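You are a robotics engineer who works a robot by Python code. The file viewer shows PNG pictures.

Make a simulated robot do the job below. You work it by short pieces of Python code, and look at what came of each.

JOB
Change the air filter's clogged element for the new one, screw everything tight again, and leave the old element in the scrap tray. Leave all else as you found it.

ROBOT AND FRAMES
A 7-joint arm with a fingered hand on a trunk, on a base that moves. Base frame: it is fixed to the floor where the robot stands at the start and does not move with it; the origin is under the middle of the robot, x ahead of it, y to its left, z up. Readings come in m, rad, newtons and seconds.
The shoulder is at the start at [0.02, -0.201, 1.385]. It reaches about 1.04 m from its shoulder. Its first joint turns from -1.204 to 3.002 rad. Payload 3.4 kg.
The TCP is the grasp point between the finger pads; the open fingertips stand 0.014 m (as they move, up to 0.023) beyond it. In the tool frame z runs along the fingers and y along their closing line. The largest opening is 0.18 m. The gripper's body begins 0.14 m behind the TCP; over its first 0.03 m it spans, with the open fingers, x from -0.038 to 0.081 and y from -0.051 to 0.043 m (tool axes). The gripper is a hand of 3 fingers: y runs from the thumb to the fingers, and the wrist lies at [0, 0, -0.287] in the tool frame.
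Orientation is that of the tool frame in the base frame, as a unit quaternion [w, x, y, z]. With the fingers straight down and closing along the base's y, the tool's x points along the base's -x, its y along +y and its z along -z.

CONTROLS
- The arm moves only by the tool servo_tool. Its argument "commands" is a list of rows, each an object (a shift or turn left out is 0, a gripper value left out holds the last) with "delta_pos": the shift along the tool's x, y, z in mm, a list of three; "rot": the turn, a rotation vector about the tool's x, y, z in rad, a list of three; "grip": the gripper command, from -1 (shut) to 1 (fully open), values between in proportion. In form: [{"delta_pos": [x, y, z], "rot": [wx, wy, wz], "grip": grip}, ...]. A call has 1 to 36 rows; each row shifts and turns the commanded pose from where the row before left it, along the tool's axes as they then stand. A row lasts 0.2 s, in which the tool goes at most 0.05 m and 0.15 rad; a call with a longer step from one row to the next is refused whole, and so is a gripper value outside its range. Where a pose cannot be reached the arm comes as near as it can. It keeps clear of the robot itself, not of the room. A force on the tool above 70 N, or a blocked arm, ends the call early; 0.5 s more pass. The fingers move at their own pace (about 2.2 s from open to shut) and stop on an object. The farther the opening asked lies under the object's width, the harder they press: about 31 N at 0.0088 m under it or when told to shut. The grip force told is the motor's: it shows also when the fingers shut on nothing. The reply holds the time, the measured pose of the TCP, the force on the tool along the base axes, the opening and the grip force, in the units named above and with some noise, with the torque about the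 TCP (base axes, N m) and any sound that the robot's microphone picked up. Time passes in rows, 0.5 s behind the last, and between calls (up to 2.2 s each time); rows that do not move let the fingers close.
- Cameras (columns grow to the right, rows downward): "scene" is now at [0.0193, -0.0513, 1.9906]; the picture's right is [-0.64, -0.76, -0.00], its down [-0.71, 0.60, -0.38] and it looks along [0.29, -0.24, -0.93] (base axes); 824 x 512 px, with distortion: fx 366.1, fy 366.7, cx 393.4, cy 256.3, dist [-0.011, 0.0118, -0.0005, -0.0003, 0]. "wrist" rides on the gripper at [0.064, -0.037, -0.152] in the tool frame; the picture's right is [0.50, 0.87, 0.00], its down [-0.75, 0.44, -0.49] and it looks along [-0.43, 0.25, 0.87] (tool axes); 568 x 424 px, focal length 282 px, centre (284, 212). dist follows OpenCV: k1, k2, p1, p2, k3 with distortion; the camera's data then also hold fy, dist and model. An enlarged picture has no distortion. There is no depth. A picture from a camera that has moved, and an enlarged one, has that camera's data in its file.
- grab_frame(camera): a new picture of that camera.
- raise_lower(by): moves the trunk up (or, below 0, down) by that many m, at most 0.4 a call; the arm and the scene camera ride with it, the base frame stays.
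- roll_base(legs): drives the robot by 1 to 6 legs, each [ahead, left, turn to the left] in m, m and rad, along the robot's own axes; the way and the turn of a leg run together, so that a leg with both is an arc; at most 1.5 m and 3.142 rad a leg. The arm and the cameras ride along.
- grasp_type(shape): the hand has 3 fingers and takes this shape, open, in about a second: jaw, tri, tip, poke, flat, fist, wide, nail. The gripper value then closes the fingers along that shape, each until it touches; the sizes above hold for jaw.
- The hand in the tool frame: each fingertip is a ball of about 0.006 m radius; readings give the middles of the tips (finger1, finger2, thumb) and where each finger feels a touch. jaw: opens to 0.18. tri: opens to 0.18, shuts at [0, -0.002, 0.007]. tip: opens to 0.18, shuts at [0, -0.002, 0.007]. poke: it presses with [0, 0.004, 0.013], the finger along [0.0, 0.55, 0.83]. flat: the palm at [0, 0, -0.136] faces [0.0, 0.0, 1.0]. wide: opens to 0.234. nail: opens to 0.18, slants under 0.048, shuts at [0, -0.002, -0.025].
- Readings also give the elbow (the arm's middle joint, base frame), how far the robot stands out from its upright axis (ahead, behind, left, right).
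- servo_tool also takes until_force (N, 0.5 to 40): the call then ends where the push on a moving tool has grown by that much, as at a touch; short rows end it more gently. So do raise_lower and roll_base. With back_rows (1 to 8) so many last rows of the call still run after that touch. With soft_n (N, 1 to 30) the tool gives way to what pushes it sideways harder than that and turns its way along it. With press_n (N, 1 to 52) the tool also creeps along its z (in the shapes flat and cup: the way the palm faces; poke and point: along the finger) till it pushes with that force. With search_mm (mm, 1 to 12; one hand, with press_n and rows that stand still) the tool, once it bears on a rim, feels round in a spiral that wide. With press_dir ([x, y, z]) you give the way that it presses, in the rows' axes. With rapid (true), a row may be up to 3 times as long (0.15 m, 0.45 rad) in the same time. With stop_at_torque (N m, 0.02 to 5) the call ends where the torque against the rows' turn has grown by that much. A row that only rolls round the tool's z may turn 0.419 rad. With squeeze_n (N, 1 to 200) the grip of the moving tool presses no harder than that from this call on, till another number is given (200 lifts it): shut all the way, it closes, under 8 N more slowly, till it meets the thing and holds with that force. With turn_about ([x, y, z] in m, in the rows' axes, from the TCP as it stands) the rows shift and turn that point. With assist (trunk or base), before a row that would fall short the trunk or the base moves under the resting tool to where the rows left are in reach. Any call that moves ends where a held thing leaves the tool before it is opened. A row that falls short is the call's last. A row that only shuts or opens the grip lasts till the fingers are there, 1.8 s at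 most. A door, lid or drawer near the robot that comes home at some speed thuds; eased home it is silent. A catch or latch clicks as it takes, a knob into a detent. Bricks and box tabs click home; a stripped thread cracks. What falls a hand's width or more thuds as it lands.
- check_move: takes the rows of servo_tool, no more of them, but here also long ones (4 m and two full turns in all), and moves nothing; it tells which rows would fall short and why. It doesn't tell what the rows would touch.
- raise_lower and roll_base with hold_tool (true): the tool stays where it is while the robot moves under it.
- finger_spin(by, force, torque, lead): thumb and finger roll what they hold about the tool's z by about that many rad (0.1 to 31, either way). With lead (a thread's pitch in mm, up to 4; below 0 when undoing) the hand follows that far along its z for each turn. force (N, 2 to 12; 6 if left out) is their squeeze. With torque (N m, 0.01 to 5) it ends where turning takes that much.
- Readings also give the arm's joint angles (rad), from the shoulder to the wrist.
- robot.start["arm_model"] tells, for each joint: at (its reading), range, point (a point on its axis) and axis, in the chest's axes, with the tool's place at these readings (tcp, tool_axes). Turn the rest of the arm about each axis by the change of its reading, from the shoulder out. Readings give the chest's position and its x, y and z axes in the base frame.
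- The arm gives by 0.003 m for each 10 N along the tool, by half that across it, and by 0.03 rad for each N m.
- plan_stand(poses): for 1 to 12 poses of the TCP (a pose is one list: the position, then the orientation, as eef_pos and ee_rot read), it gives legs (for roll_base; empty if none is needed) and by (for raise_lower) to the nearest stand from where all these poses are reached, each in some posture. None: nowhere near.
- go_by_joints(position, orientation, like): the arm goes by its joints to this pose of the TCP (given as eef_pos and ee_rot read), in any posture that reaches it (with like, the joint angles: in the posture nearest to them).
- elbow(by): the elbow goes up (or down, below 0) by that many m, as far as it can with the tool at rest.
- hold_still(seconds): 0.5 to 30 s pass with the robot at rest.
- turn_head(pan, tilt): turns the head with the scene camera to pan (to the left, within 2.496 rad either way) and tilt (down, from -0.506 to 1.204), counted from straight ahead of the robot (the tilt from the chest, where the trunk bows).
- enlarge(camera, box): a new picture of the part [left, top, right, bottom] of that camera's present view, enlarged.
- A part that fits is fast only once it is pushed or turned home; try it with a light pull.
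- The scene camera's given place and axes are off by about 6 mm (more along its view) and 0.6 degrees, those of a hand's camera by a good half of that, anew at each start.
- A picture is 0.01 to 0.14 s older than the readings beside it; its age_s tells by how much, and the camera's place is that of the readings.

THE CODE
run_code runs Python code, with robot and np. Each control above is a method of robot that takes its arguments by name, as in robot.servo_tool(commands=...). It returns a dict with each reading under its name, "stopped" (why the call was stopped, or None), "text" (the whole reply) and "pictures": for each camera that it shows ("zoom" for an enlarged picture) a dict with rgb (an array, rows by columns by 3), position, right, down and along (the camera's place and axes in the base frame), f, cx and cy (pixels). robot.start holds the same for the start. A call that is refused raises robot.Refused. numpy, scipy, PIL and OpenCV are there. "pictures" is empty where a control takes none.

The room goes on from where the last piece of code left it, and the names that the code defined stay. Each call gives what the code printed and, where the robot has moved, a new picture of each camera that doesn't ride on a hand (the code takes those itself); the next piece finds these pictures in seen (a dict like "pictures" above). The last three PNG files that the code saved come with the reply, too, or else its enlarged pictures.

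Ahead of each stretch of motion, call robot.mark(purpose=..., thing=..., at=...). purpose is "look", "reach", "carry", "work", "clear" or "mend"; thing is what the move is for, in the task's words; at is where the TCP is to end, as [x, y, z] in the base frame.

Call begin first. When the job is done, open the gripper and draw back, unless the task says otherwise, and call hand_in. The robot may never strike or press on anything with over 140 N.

Request:
begin()

```text
The code runs in /workdir/runs/start0.
time: 0.0
eef_pos: [0.3217, -0.5692, 0.9816]
ee_rot: [0.0, 0.0, 1.0, 0.0]
ft_force: [0.1, 0.5, -0.8]
moment: [-0.02, -0.02, 0.03]
finger_gap: 0.1796
finger_force: 0.2
shape: jaw
fingertips: [[0.0824, 0.0482, 0.007], [-0.0833, 0.0478, 0.0071], [-0.0004, -0.0957, 0.0066]]
joint angles: [0.281, 1.876, -0.85, 2.107, 1.552, -0.951, -1.197]
elbow: [0.0144, -0.5751, 1.4831]
trunk travel left (down, up): [-0.491, 0.051]
robot x, y, heading: [0.0034, -0.0017, 0.001]
stands out: [0.414, 0.258, 0.24, 0.674]
chest position: [0.0006, -0.0085, 1.3842]
chest axes: [[1.0, 0.0, -0.0026], [0.0, 1.0, 0.0064], [0.0026, -0.0064, 1.0]]
head pan, tilt: [-0.7, 1.176]
at 0 s; pictures: scene
```

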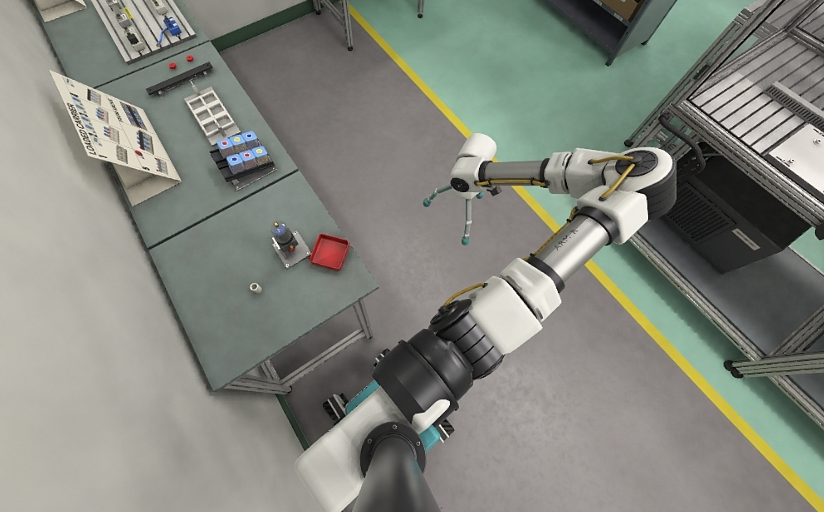

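```python
import numpy as np, json
from PIL import Image
print(robot.start.keys())
for k,v in robot.start.items():
    if k not in('pictures','text'): print(k, v)
p=robot.start['pictures']['scene']
print({k:v for k,v in p.items() if k!='rgb'})
r=robot.enlarge(camera='scene', box=[230,205,370,305])
print(r['text'])
z=r['pictures']['zoom']; print({k:v for k,v in z.items() if k!='rgb'}, z['rgb'].shape)
```

```text
dict_keys(['stopped', 'text', 'time', 'eef_pos', 'ee_rot', 'ft_force', 'moment', 'finger_gap', 'finger_force', 'shape', 'fingertips', 'joint angles', 'elbow', 'trunk travel left (down, up)', 'robot x, y, heading', 'stands out', 'chest position', 'chest axes', 'head pan, tilt', 'pictures', 'arm_model'])
stopped None
time 0.0
eef_pos [0.3217, -0.5692, 0.9816]
ee_rot [0.0, 0.0, 1.0, 0.0]
ft_force [0.1, 0.5, -0.8]
moment [-0.02, -0.02, 0.03]
finger_gap 0.1796
finger_force 0.2
shape jaw
fingertips [[0.0824, 0.0482, 0.007], [-0.0833, 0.0478, 0.0071], [-0.0004, -0.0957, 0.0066]]
joint angles [0.281, 1.876, -0.85, 2.107, 1.552, -0.951, -1.197]
elbow [0.0144, -0.5751, 1.4831]
trunk travel left (down, up) [-0.491, 0.051]
robot x, y, heading [0.0034, -0.0017, 0.001]
stands out [0.414, 0.258, 0.24, 0.674]
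chest position [0.0006, -0.0085, 1.3842]
chest axes [[1.0, 0.0, -0.0026], [0.0, 1.0, 0.0064], [0.0026, -0.0064, 1.0]]
head pan, tilt [-0.7, 1.176]
arm_model {'at': [0.28135, 1.87571, -0.8498, 2.10749, 1.5509, -0.95051, -1.19712], 'range': [[-1.15192, 2.96706], [-0.40143, 2.56563], [-2.56563, 2.56563], [0.03491, 2.51327], [-2.86234, 2.86234], [-2.00713, 2.00713], [-3.00197, 3.00197]], 'point': [[0.0185, -0.1172, 0.0013], [0.0185, -0.1921, 0.0018], [0.0089, -0.302, 0.0358], [0.0131, -0.5658, 0.099], [0.1108, -0.5628, 0.0326], [0.3184, -0.5545, -0.1073], [0.3185, -0.5552, -0.1623]], 'axis': [[0.0, -1.0, 0.0064], [-0.9604, -0.0018, -0.2787], [-0.0837, -0.952, 0.2944], [0.5459, 0.2034, 0.8128], [0.7592, 0.2902, -0.5825], [0.3651, -0.9309, 0.0121], [0.003, -0.0118, -0.9999]], 'slides': [False, False, False, False, False, False, False], 'tcp': [0.3192, -0.5579, -0.3945], 'tool_axes': [[-1.0, 0.0, -0.003], [0.0, 0.9999, -0.0118], [0.003, -0.0118, -0.9999]]}
{'position': array([ 0.0193, -0.0513,  1.9906]), 'right': array([-0.6447, -0.7645, -0.0042]), 'down': array([-0.7064,  0.5978, -0.379 ]), 'along': array([ 0.2923, -0.2414, -0.9254]), 'f': 366.1, 'cx': 393.4, 'cy': 256.3, 'fy': 366.7, 'dist': array([-0.011 ,  0.0118, -0.0005, -0.0003,  0.    ]), 'model': 'radial', 'age_s': 0.016}
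5.11 times; it has an f, cx and cy of its own
{'position': array([ 0.0193, -0.0513,  1.9906]), 'right': array([-0.6447, -0.7645, -0.0042]), 'down': array([-0.7064,  0.5978, -0.379 ]), 'along': array([ 0.2923, -0.2414, -0.9254]), 'f': 1870.0, 'cx': 889.5, 'cy': 261.8, 'age_s': 0.016} (511, 824, 3)
at 0 s; pictures: 002_zoom.png
```

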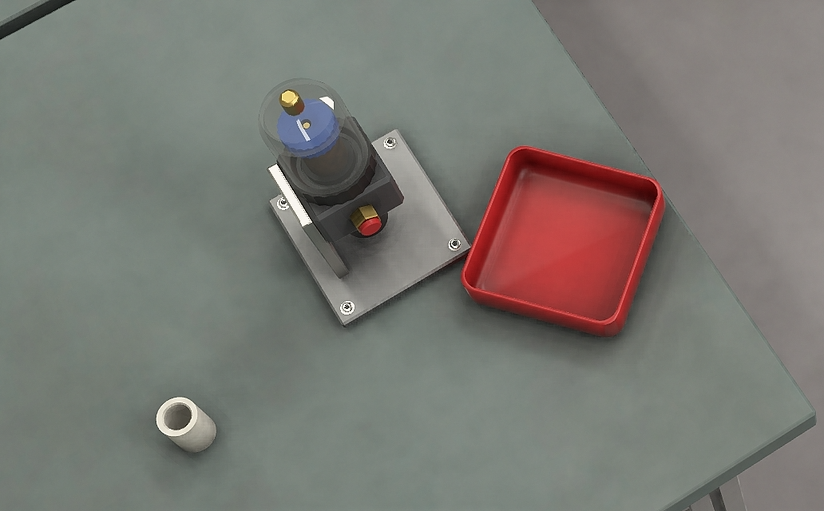

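```python
r=robot.enlarge(camera='scene', box=[260,214,320,270])
z1=r['pictures']['zoom']; print({k:v for k,v in z1.items() if k!='rgb'}, z1['rgb'].shape)
Image.fromarray(z1['rgb']).resize((z1['rgb'].shape[1]*2,z1['rgb'].shape[0]*2),Image.LANCZOS).save('a.png')
r=robot.enlarge(camera='scene', box=[130,20,390,400])
z2=r['pictures']['zoom']; print({k:v for k,v in z2.items() if k!='rgb'}, z2['rgb'].shape)
Image.fromarray(z2['rgb']).resize((z2['rgb'].shape[1]*2,z2['rgb'].shape[0]*2),Image.LANCZOS).save('b.png')
```

```text
{'position': array([ 0.0193, -0.0513,  1.9906]), 'right': array([-0.6447, -0.7645, -0.0042]), 'down': array([-0.7064,  0.5978, -0.379 ]), 'along': array([ 0.2923, -0.2414, -0.9254]), 'f': 3339.9, 'cx': 1355.7, 'cy': 385.6, 'age_s': 0.016} (511, 824, 3)
{'position': array([ 0.0193, -0.0513,  1.9906]), 'right': array([-0.6447, -0.7645, -0.0042]), 'down': array([-0.7064,  0.5978, -0.379 ]), 'along': array([ 0.2923, -0.2414, -0.9254]), 'f': 492.1, 'cx': 577.1, 'cy': 317.5, 'age_s': 0.016} (511, 824, 3)
at 0 s; pictures: a.png, b.png
```

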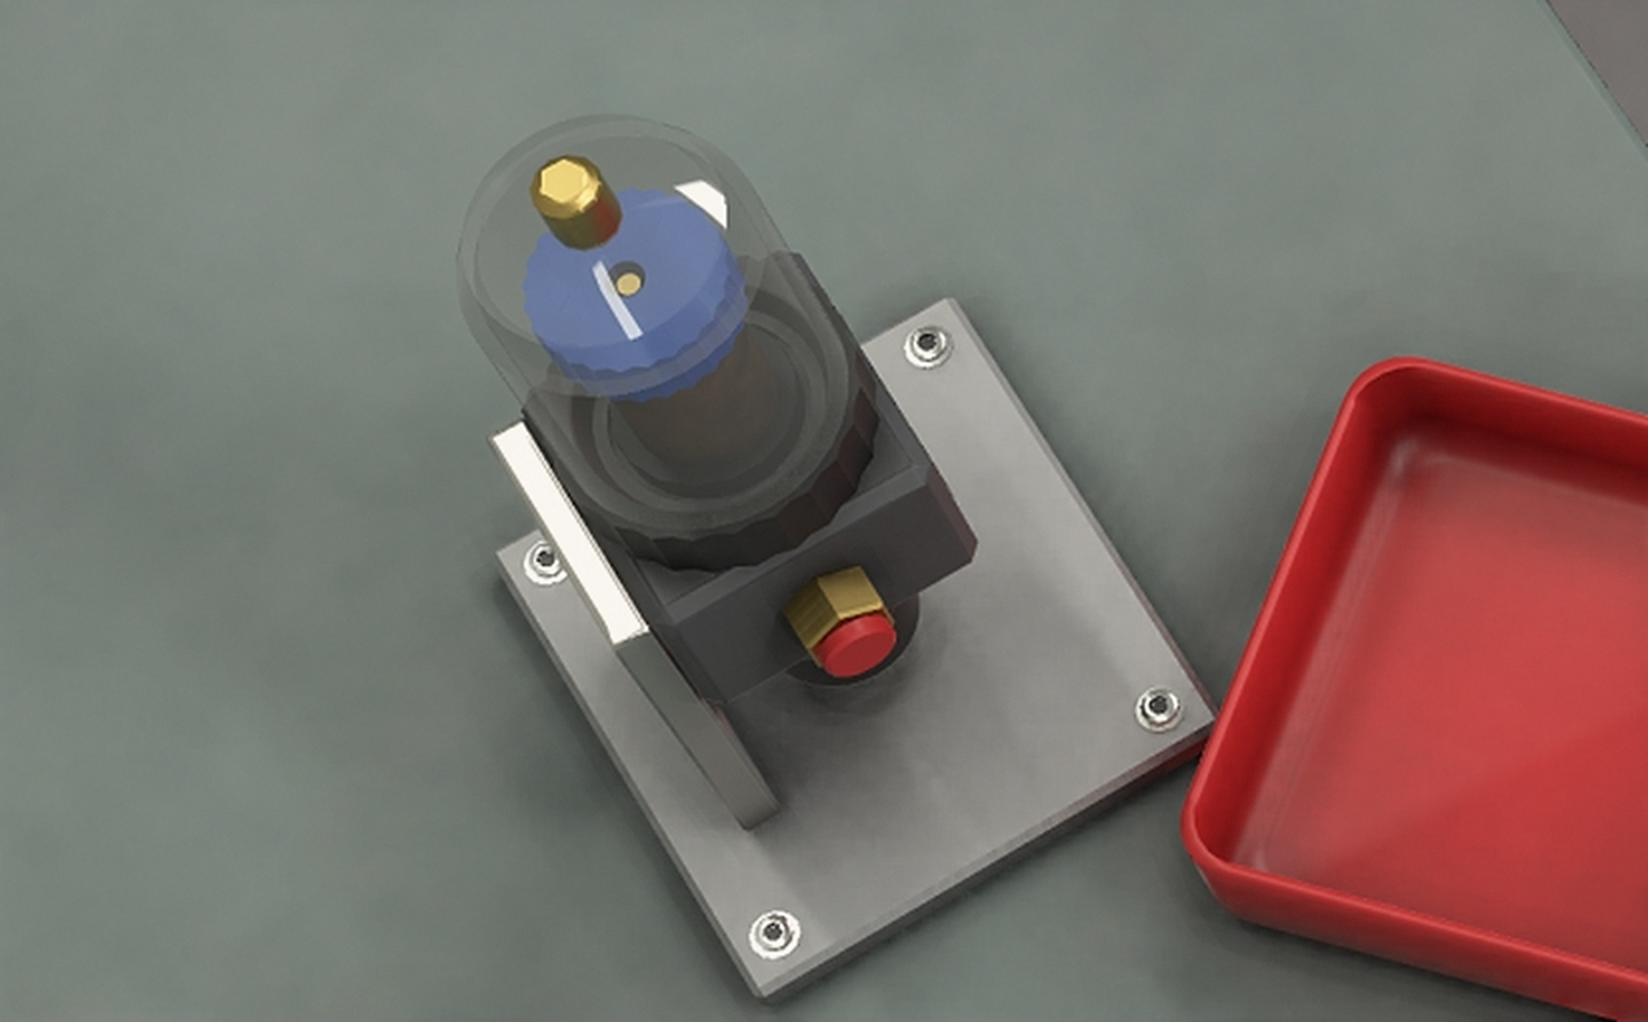

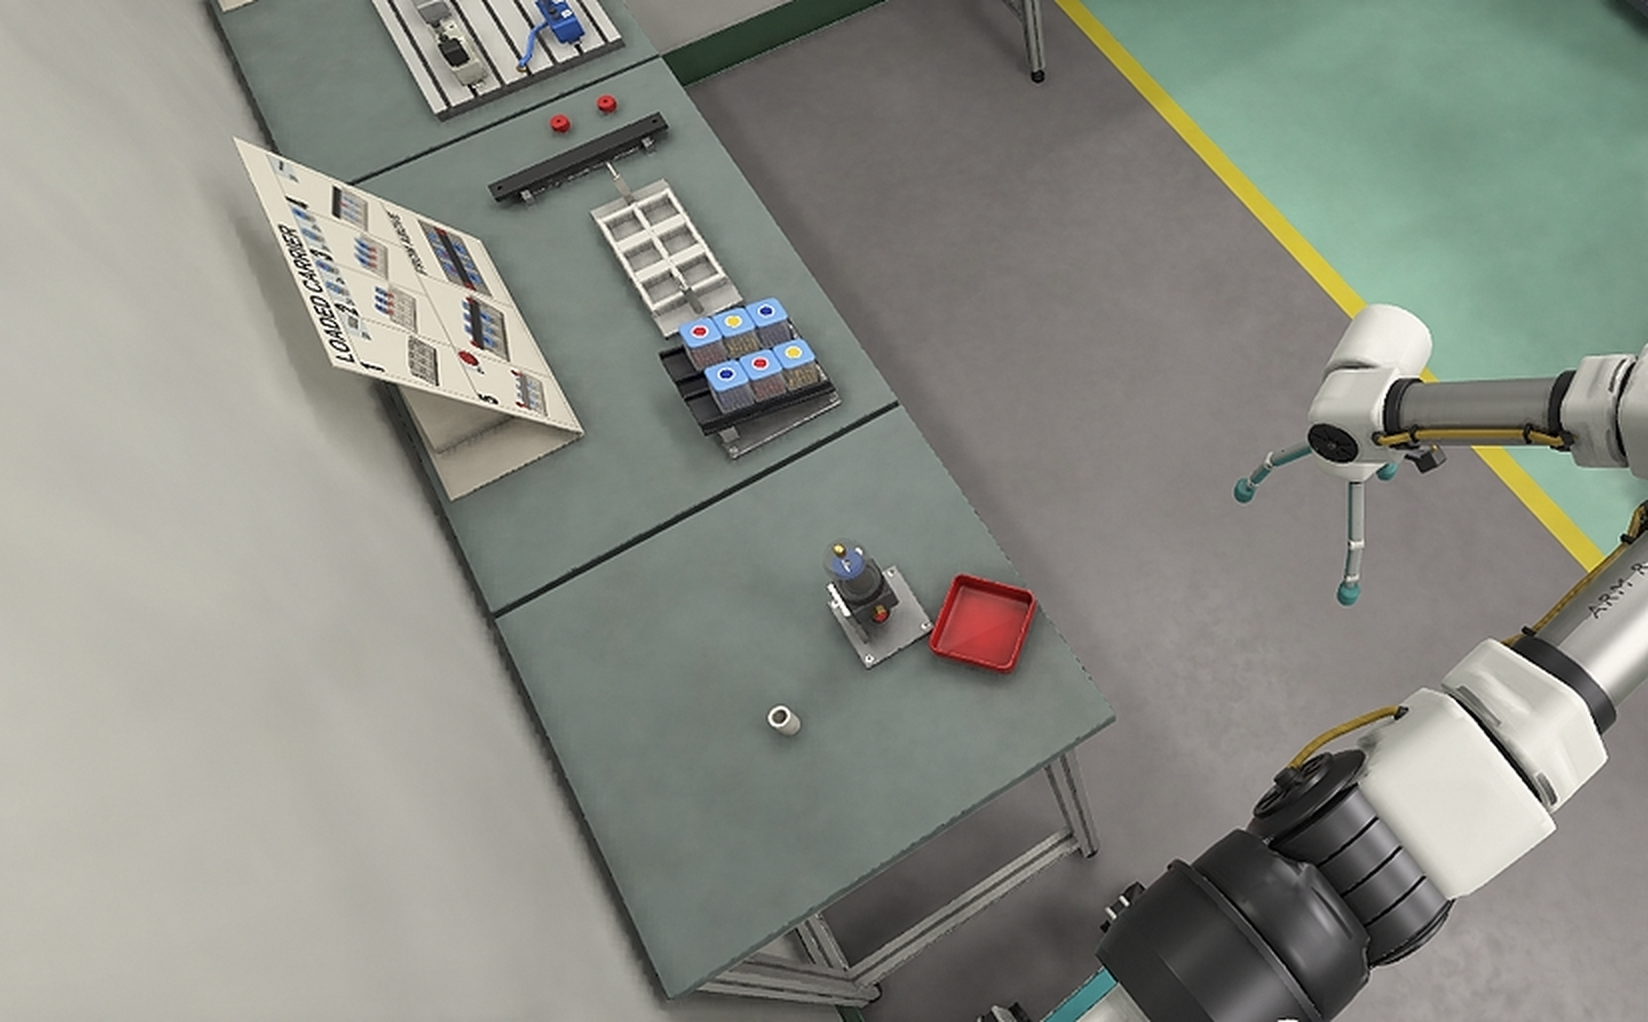

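```python
import cv2
from scipy.spatial.transform import Rotation as Rot
np.set_printoptions(precision=4, suppress=True)
def ray(p,u,v):
    if 'dist' in p and p.get('dist') is not None and np.any(p['dist']):
        K=np.array([[p['f'],0,p['cx']],[0,p.get('fy',p['f']),p['cy']],[0,0,1]])
        x,y=cv2.undistortPoints(np.array([[[u,v]]],float),K,np.array(p['dist'],float))[0,0]
    else:
        x=(u-p['cx'])/p['f']; y=(v-p['cy'])/p.get('fy',p['f'])
    d=np.array(p['along'])+x*np.array(p['right'])+y*np.array(p['down'])
    return np.array(p['position'],float), d/np.linalg.norm(d)
def atz(p,u,v,z):
    o,d=ray(p,u,v); return o+d*(z-o[2])/d[2]
def proj(p,X):
    X=np.array(X,float)-p['position']; c=np.array([X@p['right'],X@p['down'],X@p['along']])
    x,y=c[0]/c[2],c[1]/c[2]
    if 'dist' in p and p.get('dist') is not None:
        k1,k2,p1,p2,k3=p['dist']; r2=x*x+y*y; s=1+k1*r2+k2*r2*r2+k3*r2**3
        x,y=x*s+2*p1*x*y+p2*(r2+2*x*x), y*s+p1*(r2+2*y*y)+2*p2*x*y
    return np.array([p['cx']+p['f']*x,p['cy']+p.get('fy',p['f'])*y])
def tri(obs):
    A=np.zeros((3,3));b=np.zeros(3)
    rs=[ray(*o) for o in obs]
    for o,d in rs:
        M=np.eye(3)-np.outer(d,d);A+=M;b+=M@o
    X=np.linalg.solve(A,b)
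    return X,[float(np.linalg.norm(np.cross(X-o,d))) for o,d in rs]
def up(p,name,s=2,box=None):
    im=Image.fromarray(p['rgb'])
    if box: im=im.crop(box)
    im.resize((int(im.width*s),int(im.height*s)),Image.LANCZOS).save(name)
print('foot',atz(z2,1091/2,855/2,0))
for h in (0.7,0.75,0.8,0.85,0.9):
    print(h,'corner',atz(z2,1115/2,716/2,h),'corner2',atz(z2,670/2,1000/2,h),'far',atz(z2,899/2,404/2,h),'plate',atz(z1,855/2,650/2,h),'elem',atz(z,194,432,h),'tray',atz(z,560,250,h))
r=robot.enlarge(camera='scene', box=[200,270,400,410]); z3=r['pictures']['zoom']; up(z3,'a.png')
r=robot.grab_frame(camera='wrist'); w0=r['pictures']['wrist']; up(w0,'b.png')
print({k:v for k,v in w0.items() if k!='rgb'})
```

```text
foot [ 0.3658 -0.167   0.    ]
0.7 corner [ 0.3699 -0.2696  0.7   ] corner2 [0.4409 0.3811 0.7   ] far [ 0.9853 -0.3348  0.7   ] plate [ 0.7006 -0.1073  0.7   ] elem [0.6493 0.0798 0.7   ] tray [ 0.5935 -0.2059  0.7   ]
0.75 corner [ 0.3563 -0.2611  0.75  ] corner2 [0.4245 0.3643 0.75  ] far [ 0.9479 -0.3238  0.75  ] plate [ 0.6742 -0.1051  0.75  ] elem [0.6249 0.0747 0.75  ] tray [ 0.5713 -0.1999  0.75  ]
0.8 corner [ 0.3428 -0.2527  0.8   ] corner2 [0.4082 0.3476 0.8   ] far [ 0.9105 -0.3128  0.8   ] plate [ 0.6478 -0.1029  0.8   ] elem [0.6005 0.0696 0.8   ] tray [ 0.549  -0.1939  0.8   ]
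0.85 corner [ 0.3292 -0.2442  0.85  ] corner2 [0.3919 0.3308 0.85  ] far [ 0.873  -0.3018  0.85  ] plate [ 0.6214 -0.1008  0.85  ] elem [0.5761 0.0646 0.85  ] tray [ 0.5268 -0.1879  0.85  ]
0.9 corner [ 0.3156 -0.2357  0.9   ] corner2 [0.3755 0.3141 0.9   ] far [ 0.8356 -0.2908  0.9   ] plate [ 0.595  -0.0986  0.9   ] elem [0.5516 0.0595 0.9   ] tray [ 0.5046 -0.1819  0.9   ]
{'position': array([ 0.2577, -0.6074,  1.1324]), 'right': array([-0.4987,  0.8667,  0.0009]), 'down': array([0.7541, 0.4334, 0.4935]), 'along': array([ 0.4274,  0.2469, -0.8697]), 'f': 282.4, 'cx': 284.0, 'cy': 212.0, 'age_s': 0.033}
at 0 s; pictures: a.png, b.png
```

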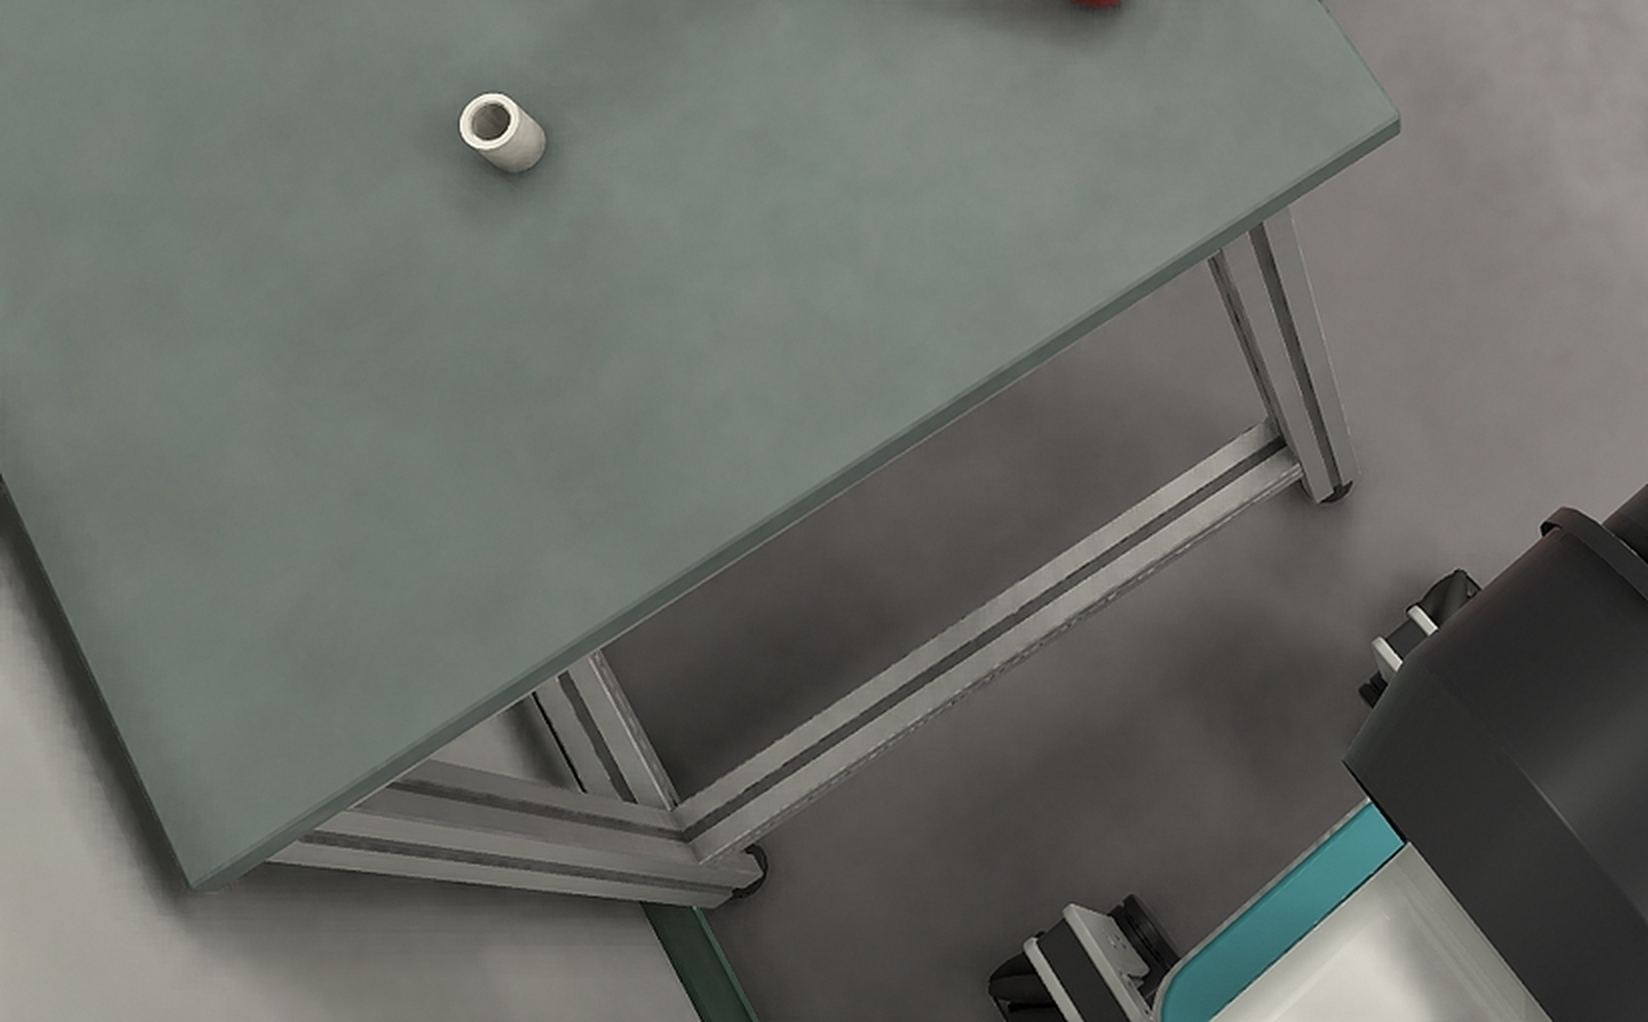

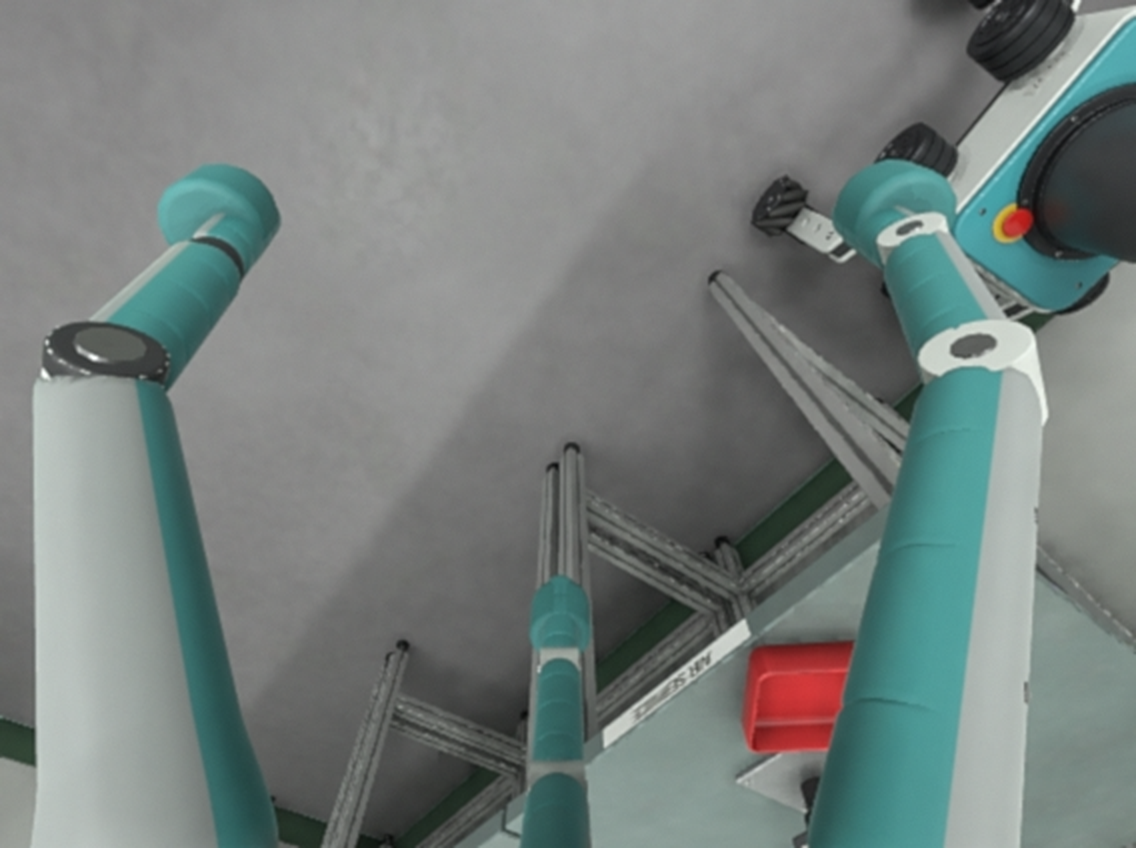

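```python
r=robot.enlarge(camera='wrist', box=[340,290,460,424]); w1=r['pictures']['zoom']; up(w1,'a.png',2)
print({k:v for k,v in w1.items() if k!='rgb'}, w1['rgb'].shape)
print(tri([(w0,737/2,780/2),(z1,950/2,298/2)]))
print(tri([(w0,716/2,277/2),(z3,1330/2,485/2)]))
r=robot.enlarge(camera='wrist', box=[270,290,400,400]); w2=r['pictures']['zoom']; up(w2,'b.png',2)
```

```text
{'position': array([ 0.2577, -0.6074,  1.1324]), 'right': array([-0.4987,  0.8667,  0.0009]), 'down': array([0.7541, 0.4334, 0.4935]), 'along': array([ 0.4274,  0.2469, -0.8697]), 'f': 893.4, 'cx': -83.0, 'cy': -246.8, 'age_s': 0.033} (424, 568, 3)
(array([ 0.6919, -0.159 ,  0.8113]), [0.0006139383062102162, 0.0006139383062101649])
(array([ 0.3817, -0.1741, -0.0622]), [0.0038265920760659706, 0.0038265920760658977])
at 0 s; pictures: a.png, b.png
```

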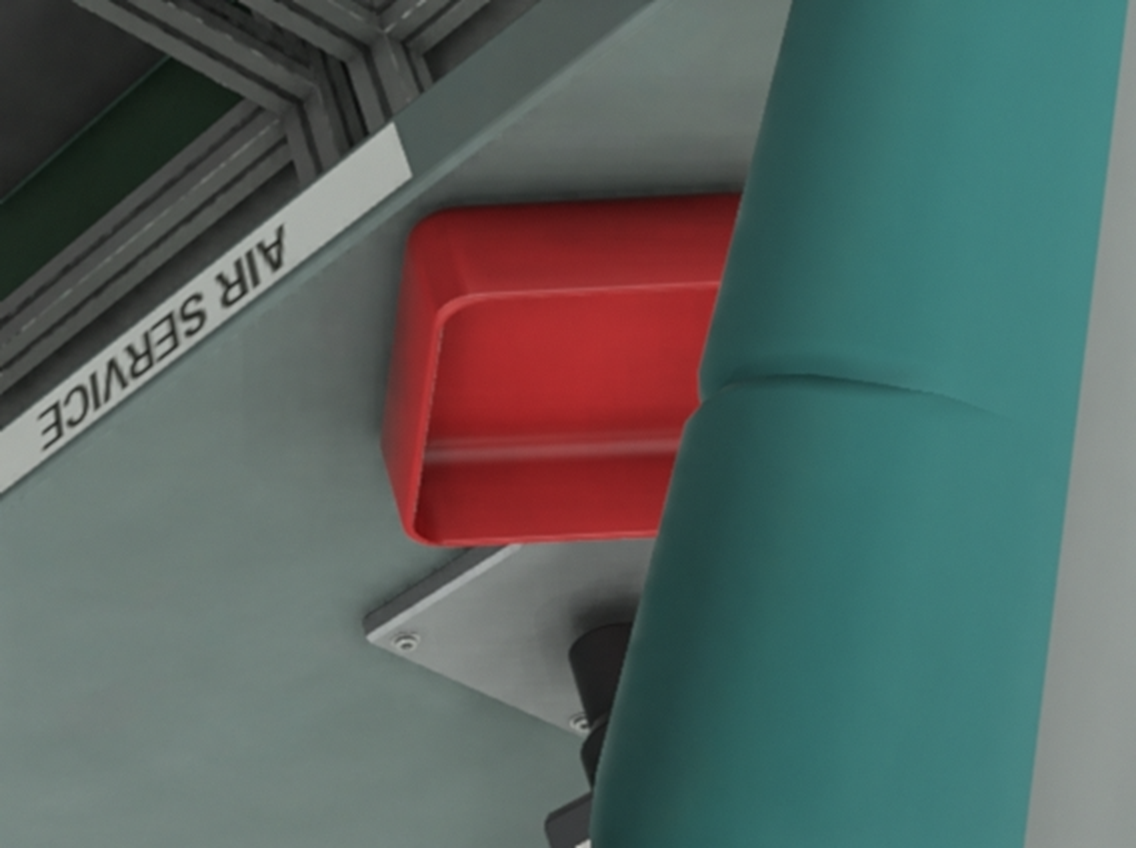

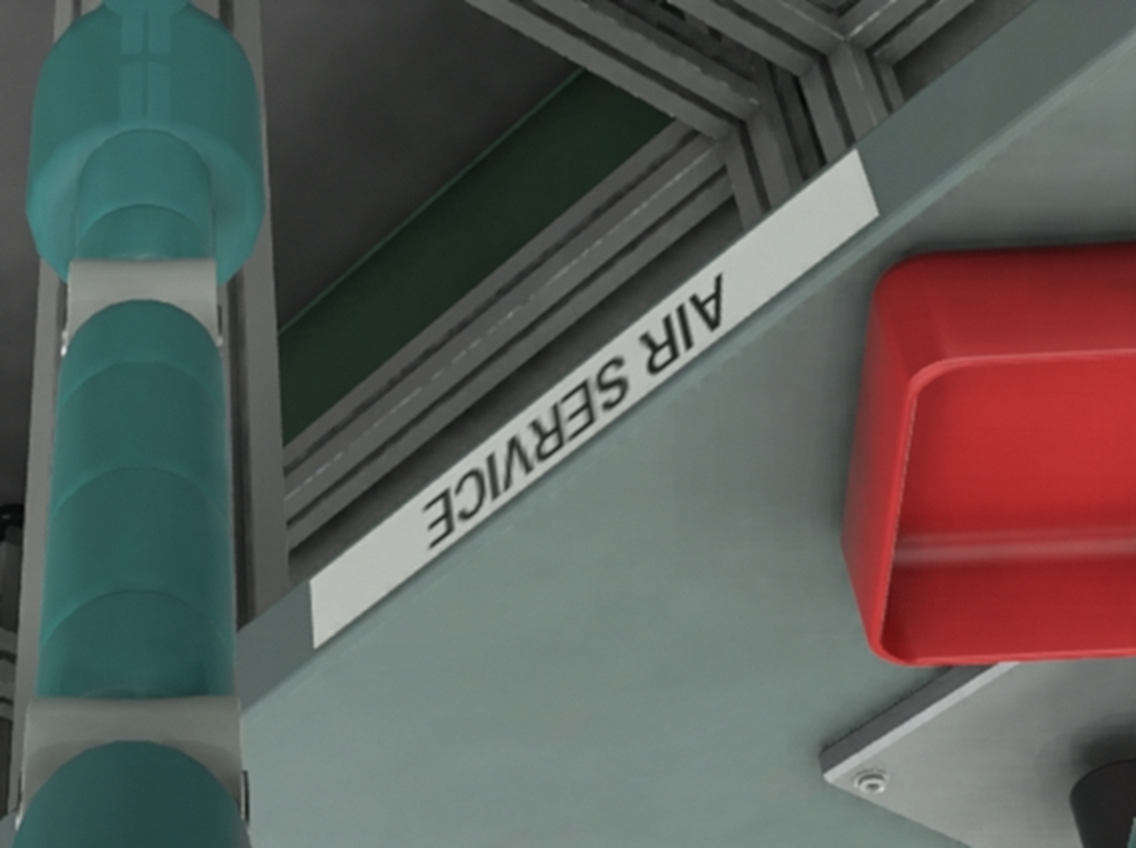

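```python
print(tri([(w1,405/2,641/2),(z1,927/2,345/2)]))
print(tri([(w1,579/2,722/2),(z1,546/2,561/2)]))
H=0.811
cs=[atz(z1,u/2,v/2,H) for u,v in [(950,298),(1213,718),(763,992),(497,550)]]
for c in cs: print(c)
C=np.mean(cs,0); print('centre',C,[np.linalg.norm(cs[i]-cs[i-1]) for i in range(4)], proj(z1,C)*2)
def height_on_axis(p,u,v,xy):
    o,d=ray(p,u,v); t=((np.array(xy[:2])-o[:2])@d[:2])/(d[:2]@d[:2]); X=o+t*d; return X
for nm,(u,v) in dict(drain=(562,178),stud=(628,283),baf=(632,278),bowltop=(600,245),collar=(712,415)).items():
    X=height_on_axis(z1,u/2,v/2,C); print(nm,X,'mm/px2',np.dot(X-z1['position'],z1['along'])/z1['f']/2*1000)
r=robot.enlarge(camera='scene', box=[243,276,267,300]); z4=r['pictures']['zoom']; up(z4,'a.png',1.5)
print({k:v for k,v in z4.items() if k!='rgb'})
```

```text
(array([ 0.6855, -0.1498,  0.8139]), [7.574799311796371e-06, 7.5747993116845115e-06])
(array([ 0.6954, -0.0674,  0.8133]), [0.0002954309855600113, 0.0002954309855601356])
[ 0.6927 -0.1593  0.811 ]
[ 0.5858 -0.1469  0.811 ]
[ 0.5948 -0.0496  0.811 ]
[ 0.7045 -0.0613  0.811 ]
centre [ 0.6445 -0.1043  0.811 ] [np.float64(0.09864672346215812), np.float64(0.10760805000187394), np.float64(0.09770779389980484), np.float64(0.11028675855555681)] [855.6551 635.1655]
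drain [ 0.6444 -0.1052  1.0011] mm/px2 0.1663797512071492
stud [ 0.6444 -0.1048  0.9625] mm/px2 0.17172316935847382
baf [ 0.6443 -0.1058  0.9632] mm/px2 0.17165364557068716
bowltop [ 0.6444 -0.1044  0.9774] mm/px2 0.16964127929159198
collar [ 0.6444 -0.1044  0.91  ] mm/px2 0.17897817450555445
{'position': array([ 0.0193, -0.0513,  1.9906]), 'right': array([-0.6447, -0.7645, -0.0042]), 'down': array([-0.7064,  0.5978, -0.379 ]), 'along': array([ 0.2923, -0.2414, -0.9254]), 'f': 5619.4, 'cx': 2539.0, 'cy': -231.3, 'age_s': 0.016}
at 0 s; pictures: a.png
```

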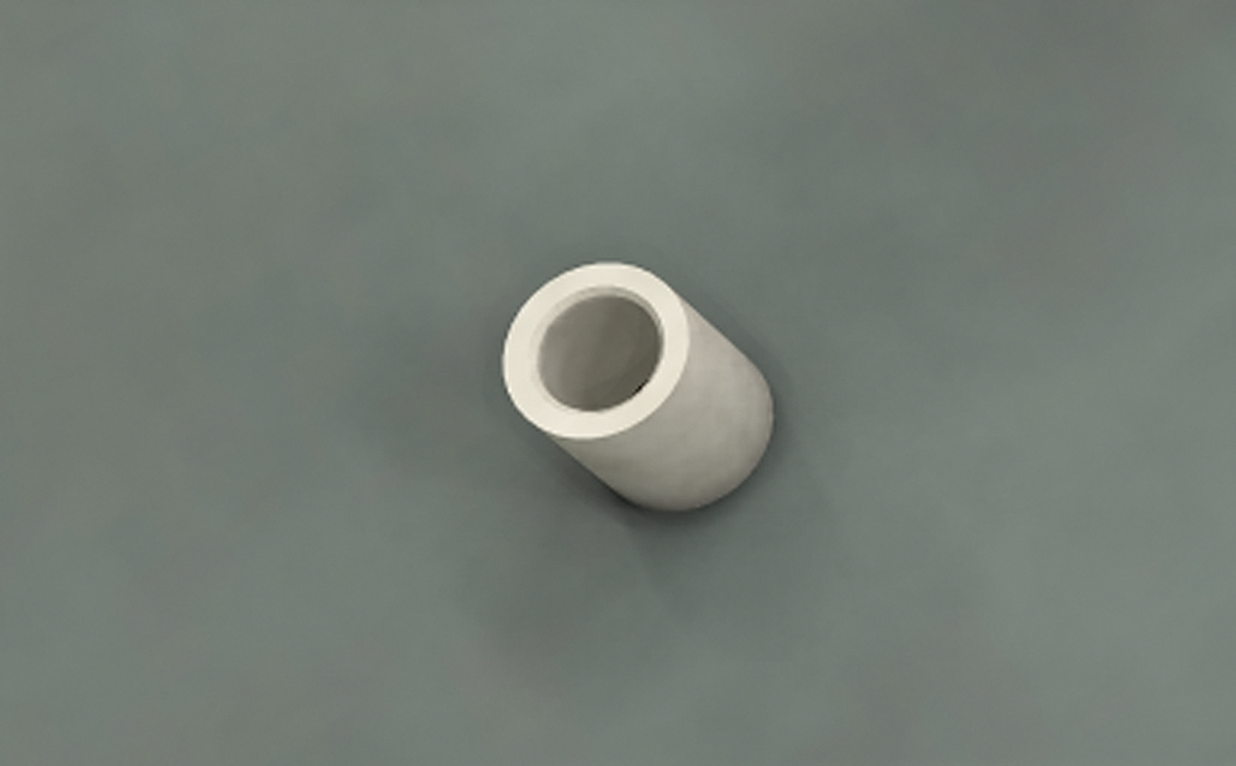

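```python
r=robot.enlarge(camera='scene', box=[410,170,510,250]); z5=r['pictures']['zoom']; up(z5,'a.png',1.5)
r=robot.enlarge(camera='wrist', box=[0,60,180,200]); up(r['pictures']['zoom'],'b.png',1.5)
for h in (0.803,):
    b=atz(z4,682/1.5,423/1.5,h); print('elem bottom',b); t=height_on_axis(z4,596/1.5,350/1.5,b); print(t, 'dia',192/1.5/z4['f']*np.dot(t-z4['position'],z4['along']))
```

```text
elem bottom [0.5978 0.0686 0.803 ]
[0.5978 0.0686 0.8384] dia 0.027478890003986324
at 0 s; pictures: a.png, b.png
```

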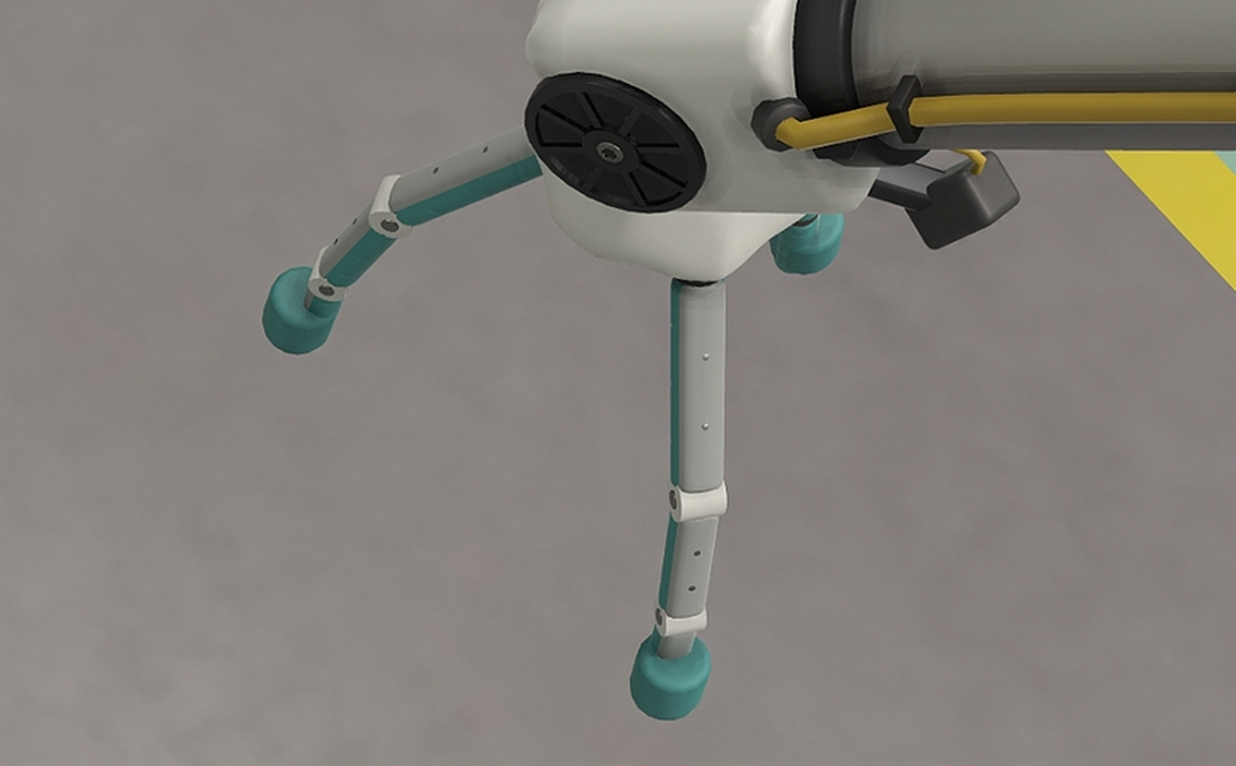

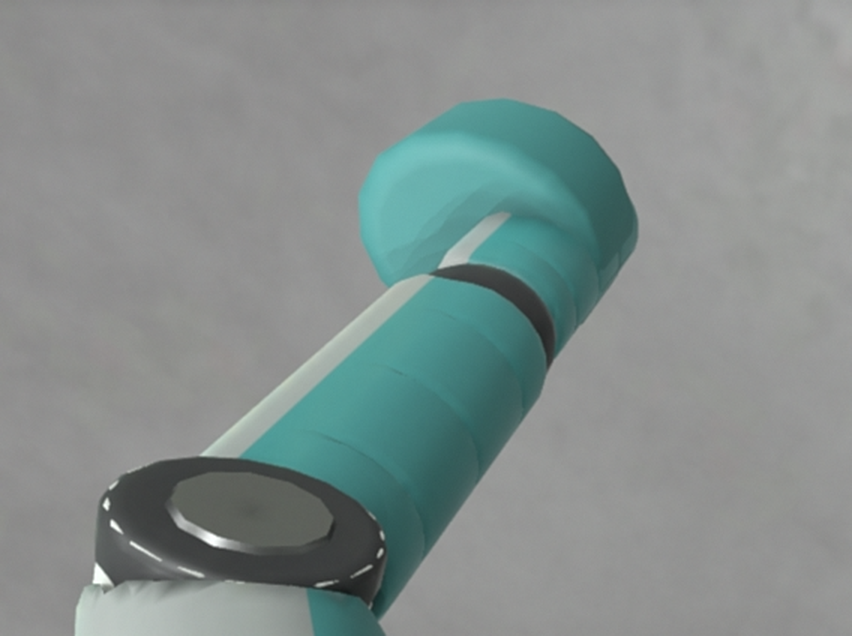

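```python
from scipy.interpolate import CubicSpline, PchipInterpolator
S={'r':robot.start}; LOG=[]
def Rq(q): return Rot.from_quat([q[1],q[2],q[3],q[0]])
R0=Rq([0,0,1,0])
def Ryaw(a): return R0*Rot.from_rotvec([0,0,a])      # a: turn about tool z (clockwise from above) from the start
def yaw_of(R,near=0):
    M=(R0.inv()*R).as_matrix(); a=np.arctan2(M[1,0]-M[0,1],M[0,0]+M[1,1]); return a+2*np.pi*np.round((near-a)/(2*np.pi))
S['yaw']=0.0
def cur(): 
    r=S['r']; return np.array(r['eef_pos'],float),Rq(r['ee_rot'])
def G(w): return float(np.clip(2*w/0.18-1,-1,1))
def show(r,full=False):
    if full: print(r['text']); return
    R=Rq(r['ee_rot']); 
    print('t',r['time'],'pos',r['eef_pos'],'yaw %.3f'%yaw_of(R,S['yaw']),'zax',R.apply([0,0,1])[:2],'F',r['ft_force'],'M',r['moment'],'gap',r['finger_gap'],'gf',r['finger_force'],'q7',r['joint angles'][6],'stop',r['stopped'])
    known=('time','eef_pos','ee_rot','ft_force','moment','finger_gap','finger_force','shape','fingertips','joint angles','elbow','trunk travel','robot x','stands out','chest','head pan')
    for l in r['text'].split('\n'):
        if not l.startswith(known): print('   >',l)
def upd(r,dyaw=0,full=False):
    q_old=S['r']['joint angles'][6]
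    S['r']=r; LOG.append(r)
    S['yaw']=yaw_of(Rq(r['ee_rot']),S['yaw']+ (r['joint angles'][6]-q_old))
    show(r,full); return r
def rows_from(poses,grips=None,start=None):
    p,R=start if start else cur(); rows=[]
    for i,(p2,R2) in enumerate(poses):
        row={'delta_pos':[float(x) for x in R.inv().apply(np.array(p2)-p)*1000],'rot':[float(x) for x in (R.inv()*R2).as_rotvec()]}
        if grips is not None and grips[i] is not None: row['grip']=grips[i]
        rows.append(row); p,R=np.array(p2),R2
    return rows
def plan(wps,yaw=None,w=None,vmax=0.04,wmax=0.14,ramp=2.5,nmin=2,wspan=(0,1),yspan=(0,1),blend=0.04):
    """smooth path from the present pose through wps (corners rounded), turning to yaw and opening to w on the way"""
    p0,Rc=cur(); y0=S['yaw']; y1=y0 if yaw is None else yaw
    P=[p0]+[np.array(x,float) for x in wps]; pts=[P[0]]
    for i in range(1,len(P)-1):
        a,b,c=P[i-1],P[i],P[i+1]; la,lc=np.linalg.norm(a-b),np.linalg.norm(c-b)
        A=b+(a-b)/la*min(blend,la*(0.5 if i>1 else 0.9)); Cc=b+(c-b)/lc*min(blend,lc*(0.5 if i<len(P)-2 else 0.9))
        for t in np.linspace(0,1,12): pts.append((1-t)**2*A+2*t*(1-t)*b+t*t*Cc)
    pts.append(P[-1]); pts=np.array(pts)
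    s=np.r_[0,np.cumsum(np.linalg.norm(np.diff(pts,axis=0),axis=1)+1e-9)]; L=s[-1]
    need=max(L/vmax,abs(y1-y0)/(yspan[1]-yspan[0])/wmax)
    n=nmin
    while True:
        k=np.arange(n)+0.5; v=np.minimum(1,np.minimum(k,n-k)/ramp)
        if v.sum()/v.max()>=need: break
        n+=1
    u=np.cumsum(v)/v.sum()
    tilt=(Ryaw(y0).inv()*Rc).as_rotvec()
    poses=[];grips=[]; g0=S['r']['finger_gap']
    for ui in u:
        p=np.array([np.interp(ui*L,s,pts[:,j]) for j in range(3)])
        uy=np.clip((ui-yspan[0])/(yspan[1]-yspan[0]),0,1)
        poses.append((p,Ryaw(y0+(y1-y0)*uy)*Rot.from_rotvec(tilt*(1-ui))))
        grips.append(G(w) if (w is not None and ui>=wspan[0]) else None)
    return rows_from(poses,grips)
def run(rows,full=False,**kw):
    r=robot.servo_tool(commands=rows,**kw); return upd(r,full=full)
def wpic(name=None,s=2):
    p=robot.grab_frame(camera='wrist')['pictures']['wrist']; p['tcp']=cur()
    if name: up(p,name,s)
    return p
def zoom_at(cam,pic,X,half,name=None,s=2):
    u,v=proj(pic,X); Hh,W=pic['rgb'].shape[:2]; hw=half*W/Hh
    l=int(np.clip(u-hw,0,W-2*hw)); t=int(np.clip(v-half,0,Hh-2*half))
    p=robot.enlarge(camera=cam,box=[l,t,int(l+2*hw),int(t+2*half)])['pictures']['zoom']; p['tcp']=cur()
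    if name: up(p,name,s)
    return p
AX=np.array([0.6444,-0.1045])
rows=plan([[0.467,-0.36,1.05]])
print(len(rows)); r=robot.check_move(commands=rows); print(r)
for y in (2.4,2.8,3.0,3.2,3.4):
    rows=plan([[0.467,-0.36,1.05],[*AX,1.05],[*AX,0.945]],yaw=y); r=robot.check_move(commands=rows); print(y,len(rows),r['text'])
```

```text
9
{'stopped': None, 'text': 'every row is in reach\nfingertips at the last pose, as now bent (base frame): [[0.382, -0.312, 1.044], [0.548, -0.312, 1.045], [0.465, -0.456, 1.045]]', 'every row is in reach': '', 'fingertips at the last pose, as now bent (base frame)': [[0.382, -0.312, 1.044], [0.548, -0.312, 1.045], [0.465, -0.456, 1.045]], 'pictures': {}}
2.4 20 every row is in reach
fingertips at the last pose, as now bent (base frame): [[0.736, -0.084, 0.939], [0.614, -0.196, 0.939], [0.578, -0.034, 0.939]]
2.8 23 every row is in reach
fingertips at the last pose, as now bent (base frame): [[0.737, -0.122, 0.94], [0.581, -0.178, 0.94], [0.611, -0.014, 0.94]]
3.0 24 every row is in reach
fingertips at the last pose, as now bent (base frame): [[0.732, -0.14, 0.94], [0.567, -0.164, 0.94], [0.629, -0.01, 0.94]]
3.2 26 every row is in reach
fingertips at the last pose, as now bent (base frame): [[0.723, -0.157, 0.939], [0.557, -0.148, 0.939], [0.649, -0.009, 0.939]]
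3.4 27 every row is in reach
fingertips at the last pose, as now bent (base frame): [[0.711, -0.172, 0.939], [0.55, -0.13, 0.939], [0.667, -0.012, 0.939]]
at 0 s; pictures: scene
```

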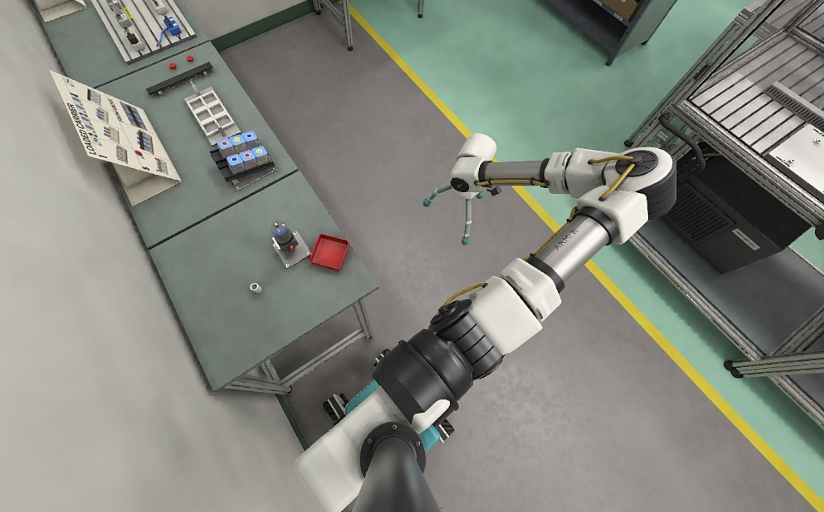

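```python
robot.mark(purpose='reach',thing="air filter's bowl",at=[0.644,-0.1045,0.945])
upd(robot.grasp_type(shape='tip'),full=True)
run(plan([[0.467,-0.36,1.05]]),full=True)
wa=wpic('a.png')
wa_z=zoom_at('wrist',wa,[*AX,0.92],70,'b.png')
```

```text
time: 0.9
eef_pos: [0.3212, -0.5693, 0.9812]
ee_rot: [-0.001, 0.0, 1.0, 0.0]
ft_force: [-0.2, -0.2, -0.1]
moment: [0.01, 0.0, -0.02]
finger_gap: 0.1796
finger_force: 0.2
shape: tip
fingertips: [[0.0824, 0.0482, 0.007], [-0.0833, 0.0478, 0.0071], [-0.0004, -0.0957, 0.0066]]
joint angles: [0.281, 1.876, -0.85, 2.107, 1.553, -0.949, -1.199]
elbow: [0.0144, -0.5751, 1.4831]
trunk travel left (down, up): [-0.491, 0.051]
robot x, y, heading: [0.0034, -0.0017, 0.001]
stands out: [0.413, 0.258, 0.24, 0.674]
chest position: [0.0007, -0.0085, 1.3842]
chest axes: [[1.0, 0.0, -0.0026], [0.0, 1.0, 0.0064], [0.0026, -0.0064, 1.0]]
head pan, tilt: [-0.7, 1.176]
time: 3.5
eef_pos: [0.4674, -0.3626, 1.0517]
ee_rot: [-0.001, 0.0, 1.0, 0.0]
ft_force: [-0.1, 0.6, -0.5]
moment: [0.0, 0.0, 0.0]
finger_gap: 0.1796
finger_force: 0.0
shape: tip
fingertips: [[0.0824, 0.0482, 0.007], [-0.0833, 0.0478, 0.0071], [-0.0004, -0.0957, 0.0066]]
joint angles: [0.702, 1.129, -0.66, 2.138, 1.328, -1.822, -0.754]
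elbow: [0.1552, -0.5397, 1.262]
joints allow a turn about the tool's z of: [3.84, -2.269]
trunk travel left (down, up): [-0.491, 0.051]
robot x, y, heading: [0.0035, -0.0017, 0.001]
stands out: [0.56, 0.256, 0.24, 0.632]
chest position: [0.0037, -0.0078, 1.3837]
chest axes: [[1.0, 0.0001, -0.0036], [-0.0001, 1.0, 0.0053], [0.0036, -0.0053, 1.0]]
head pan, tilt: [-0.7, 1.176]
at 4 s; pictures: scene, a.png, b.png
```

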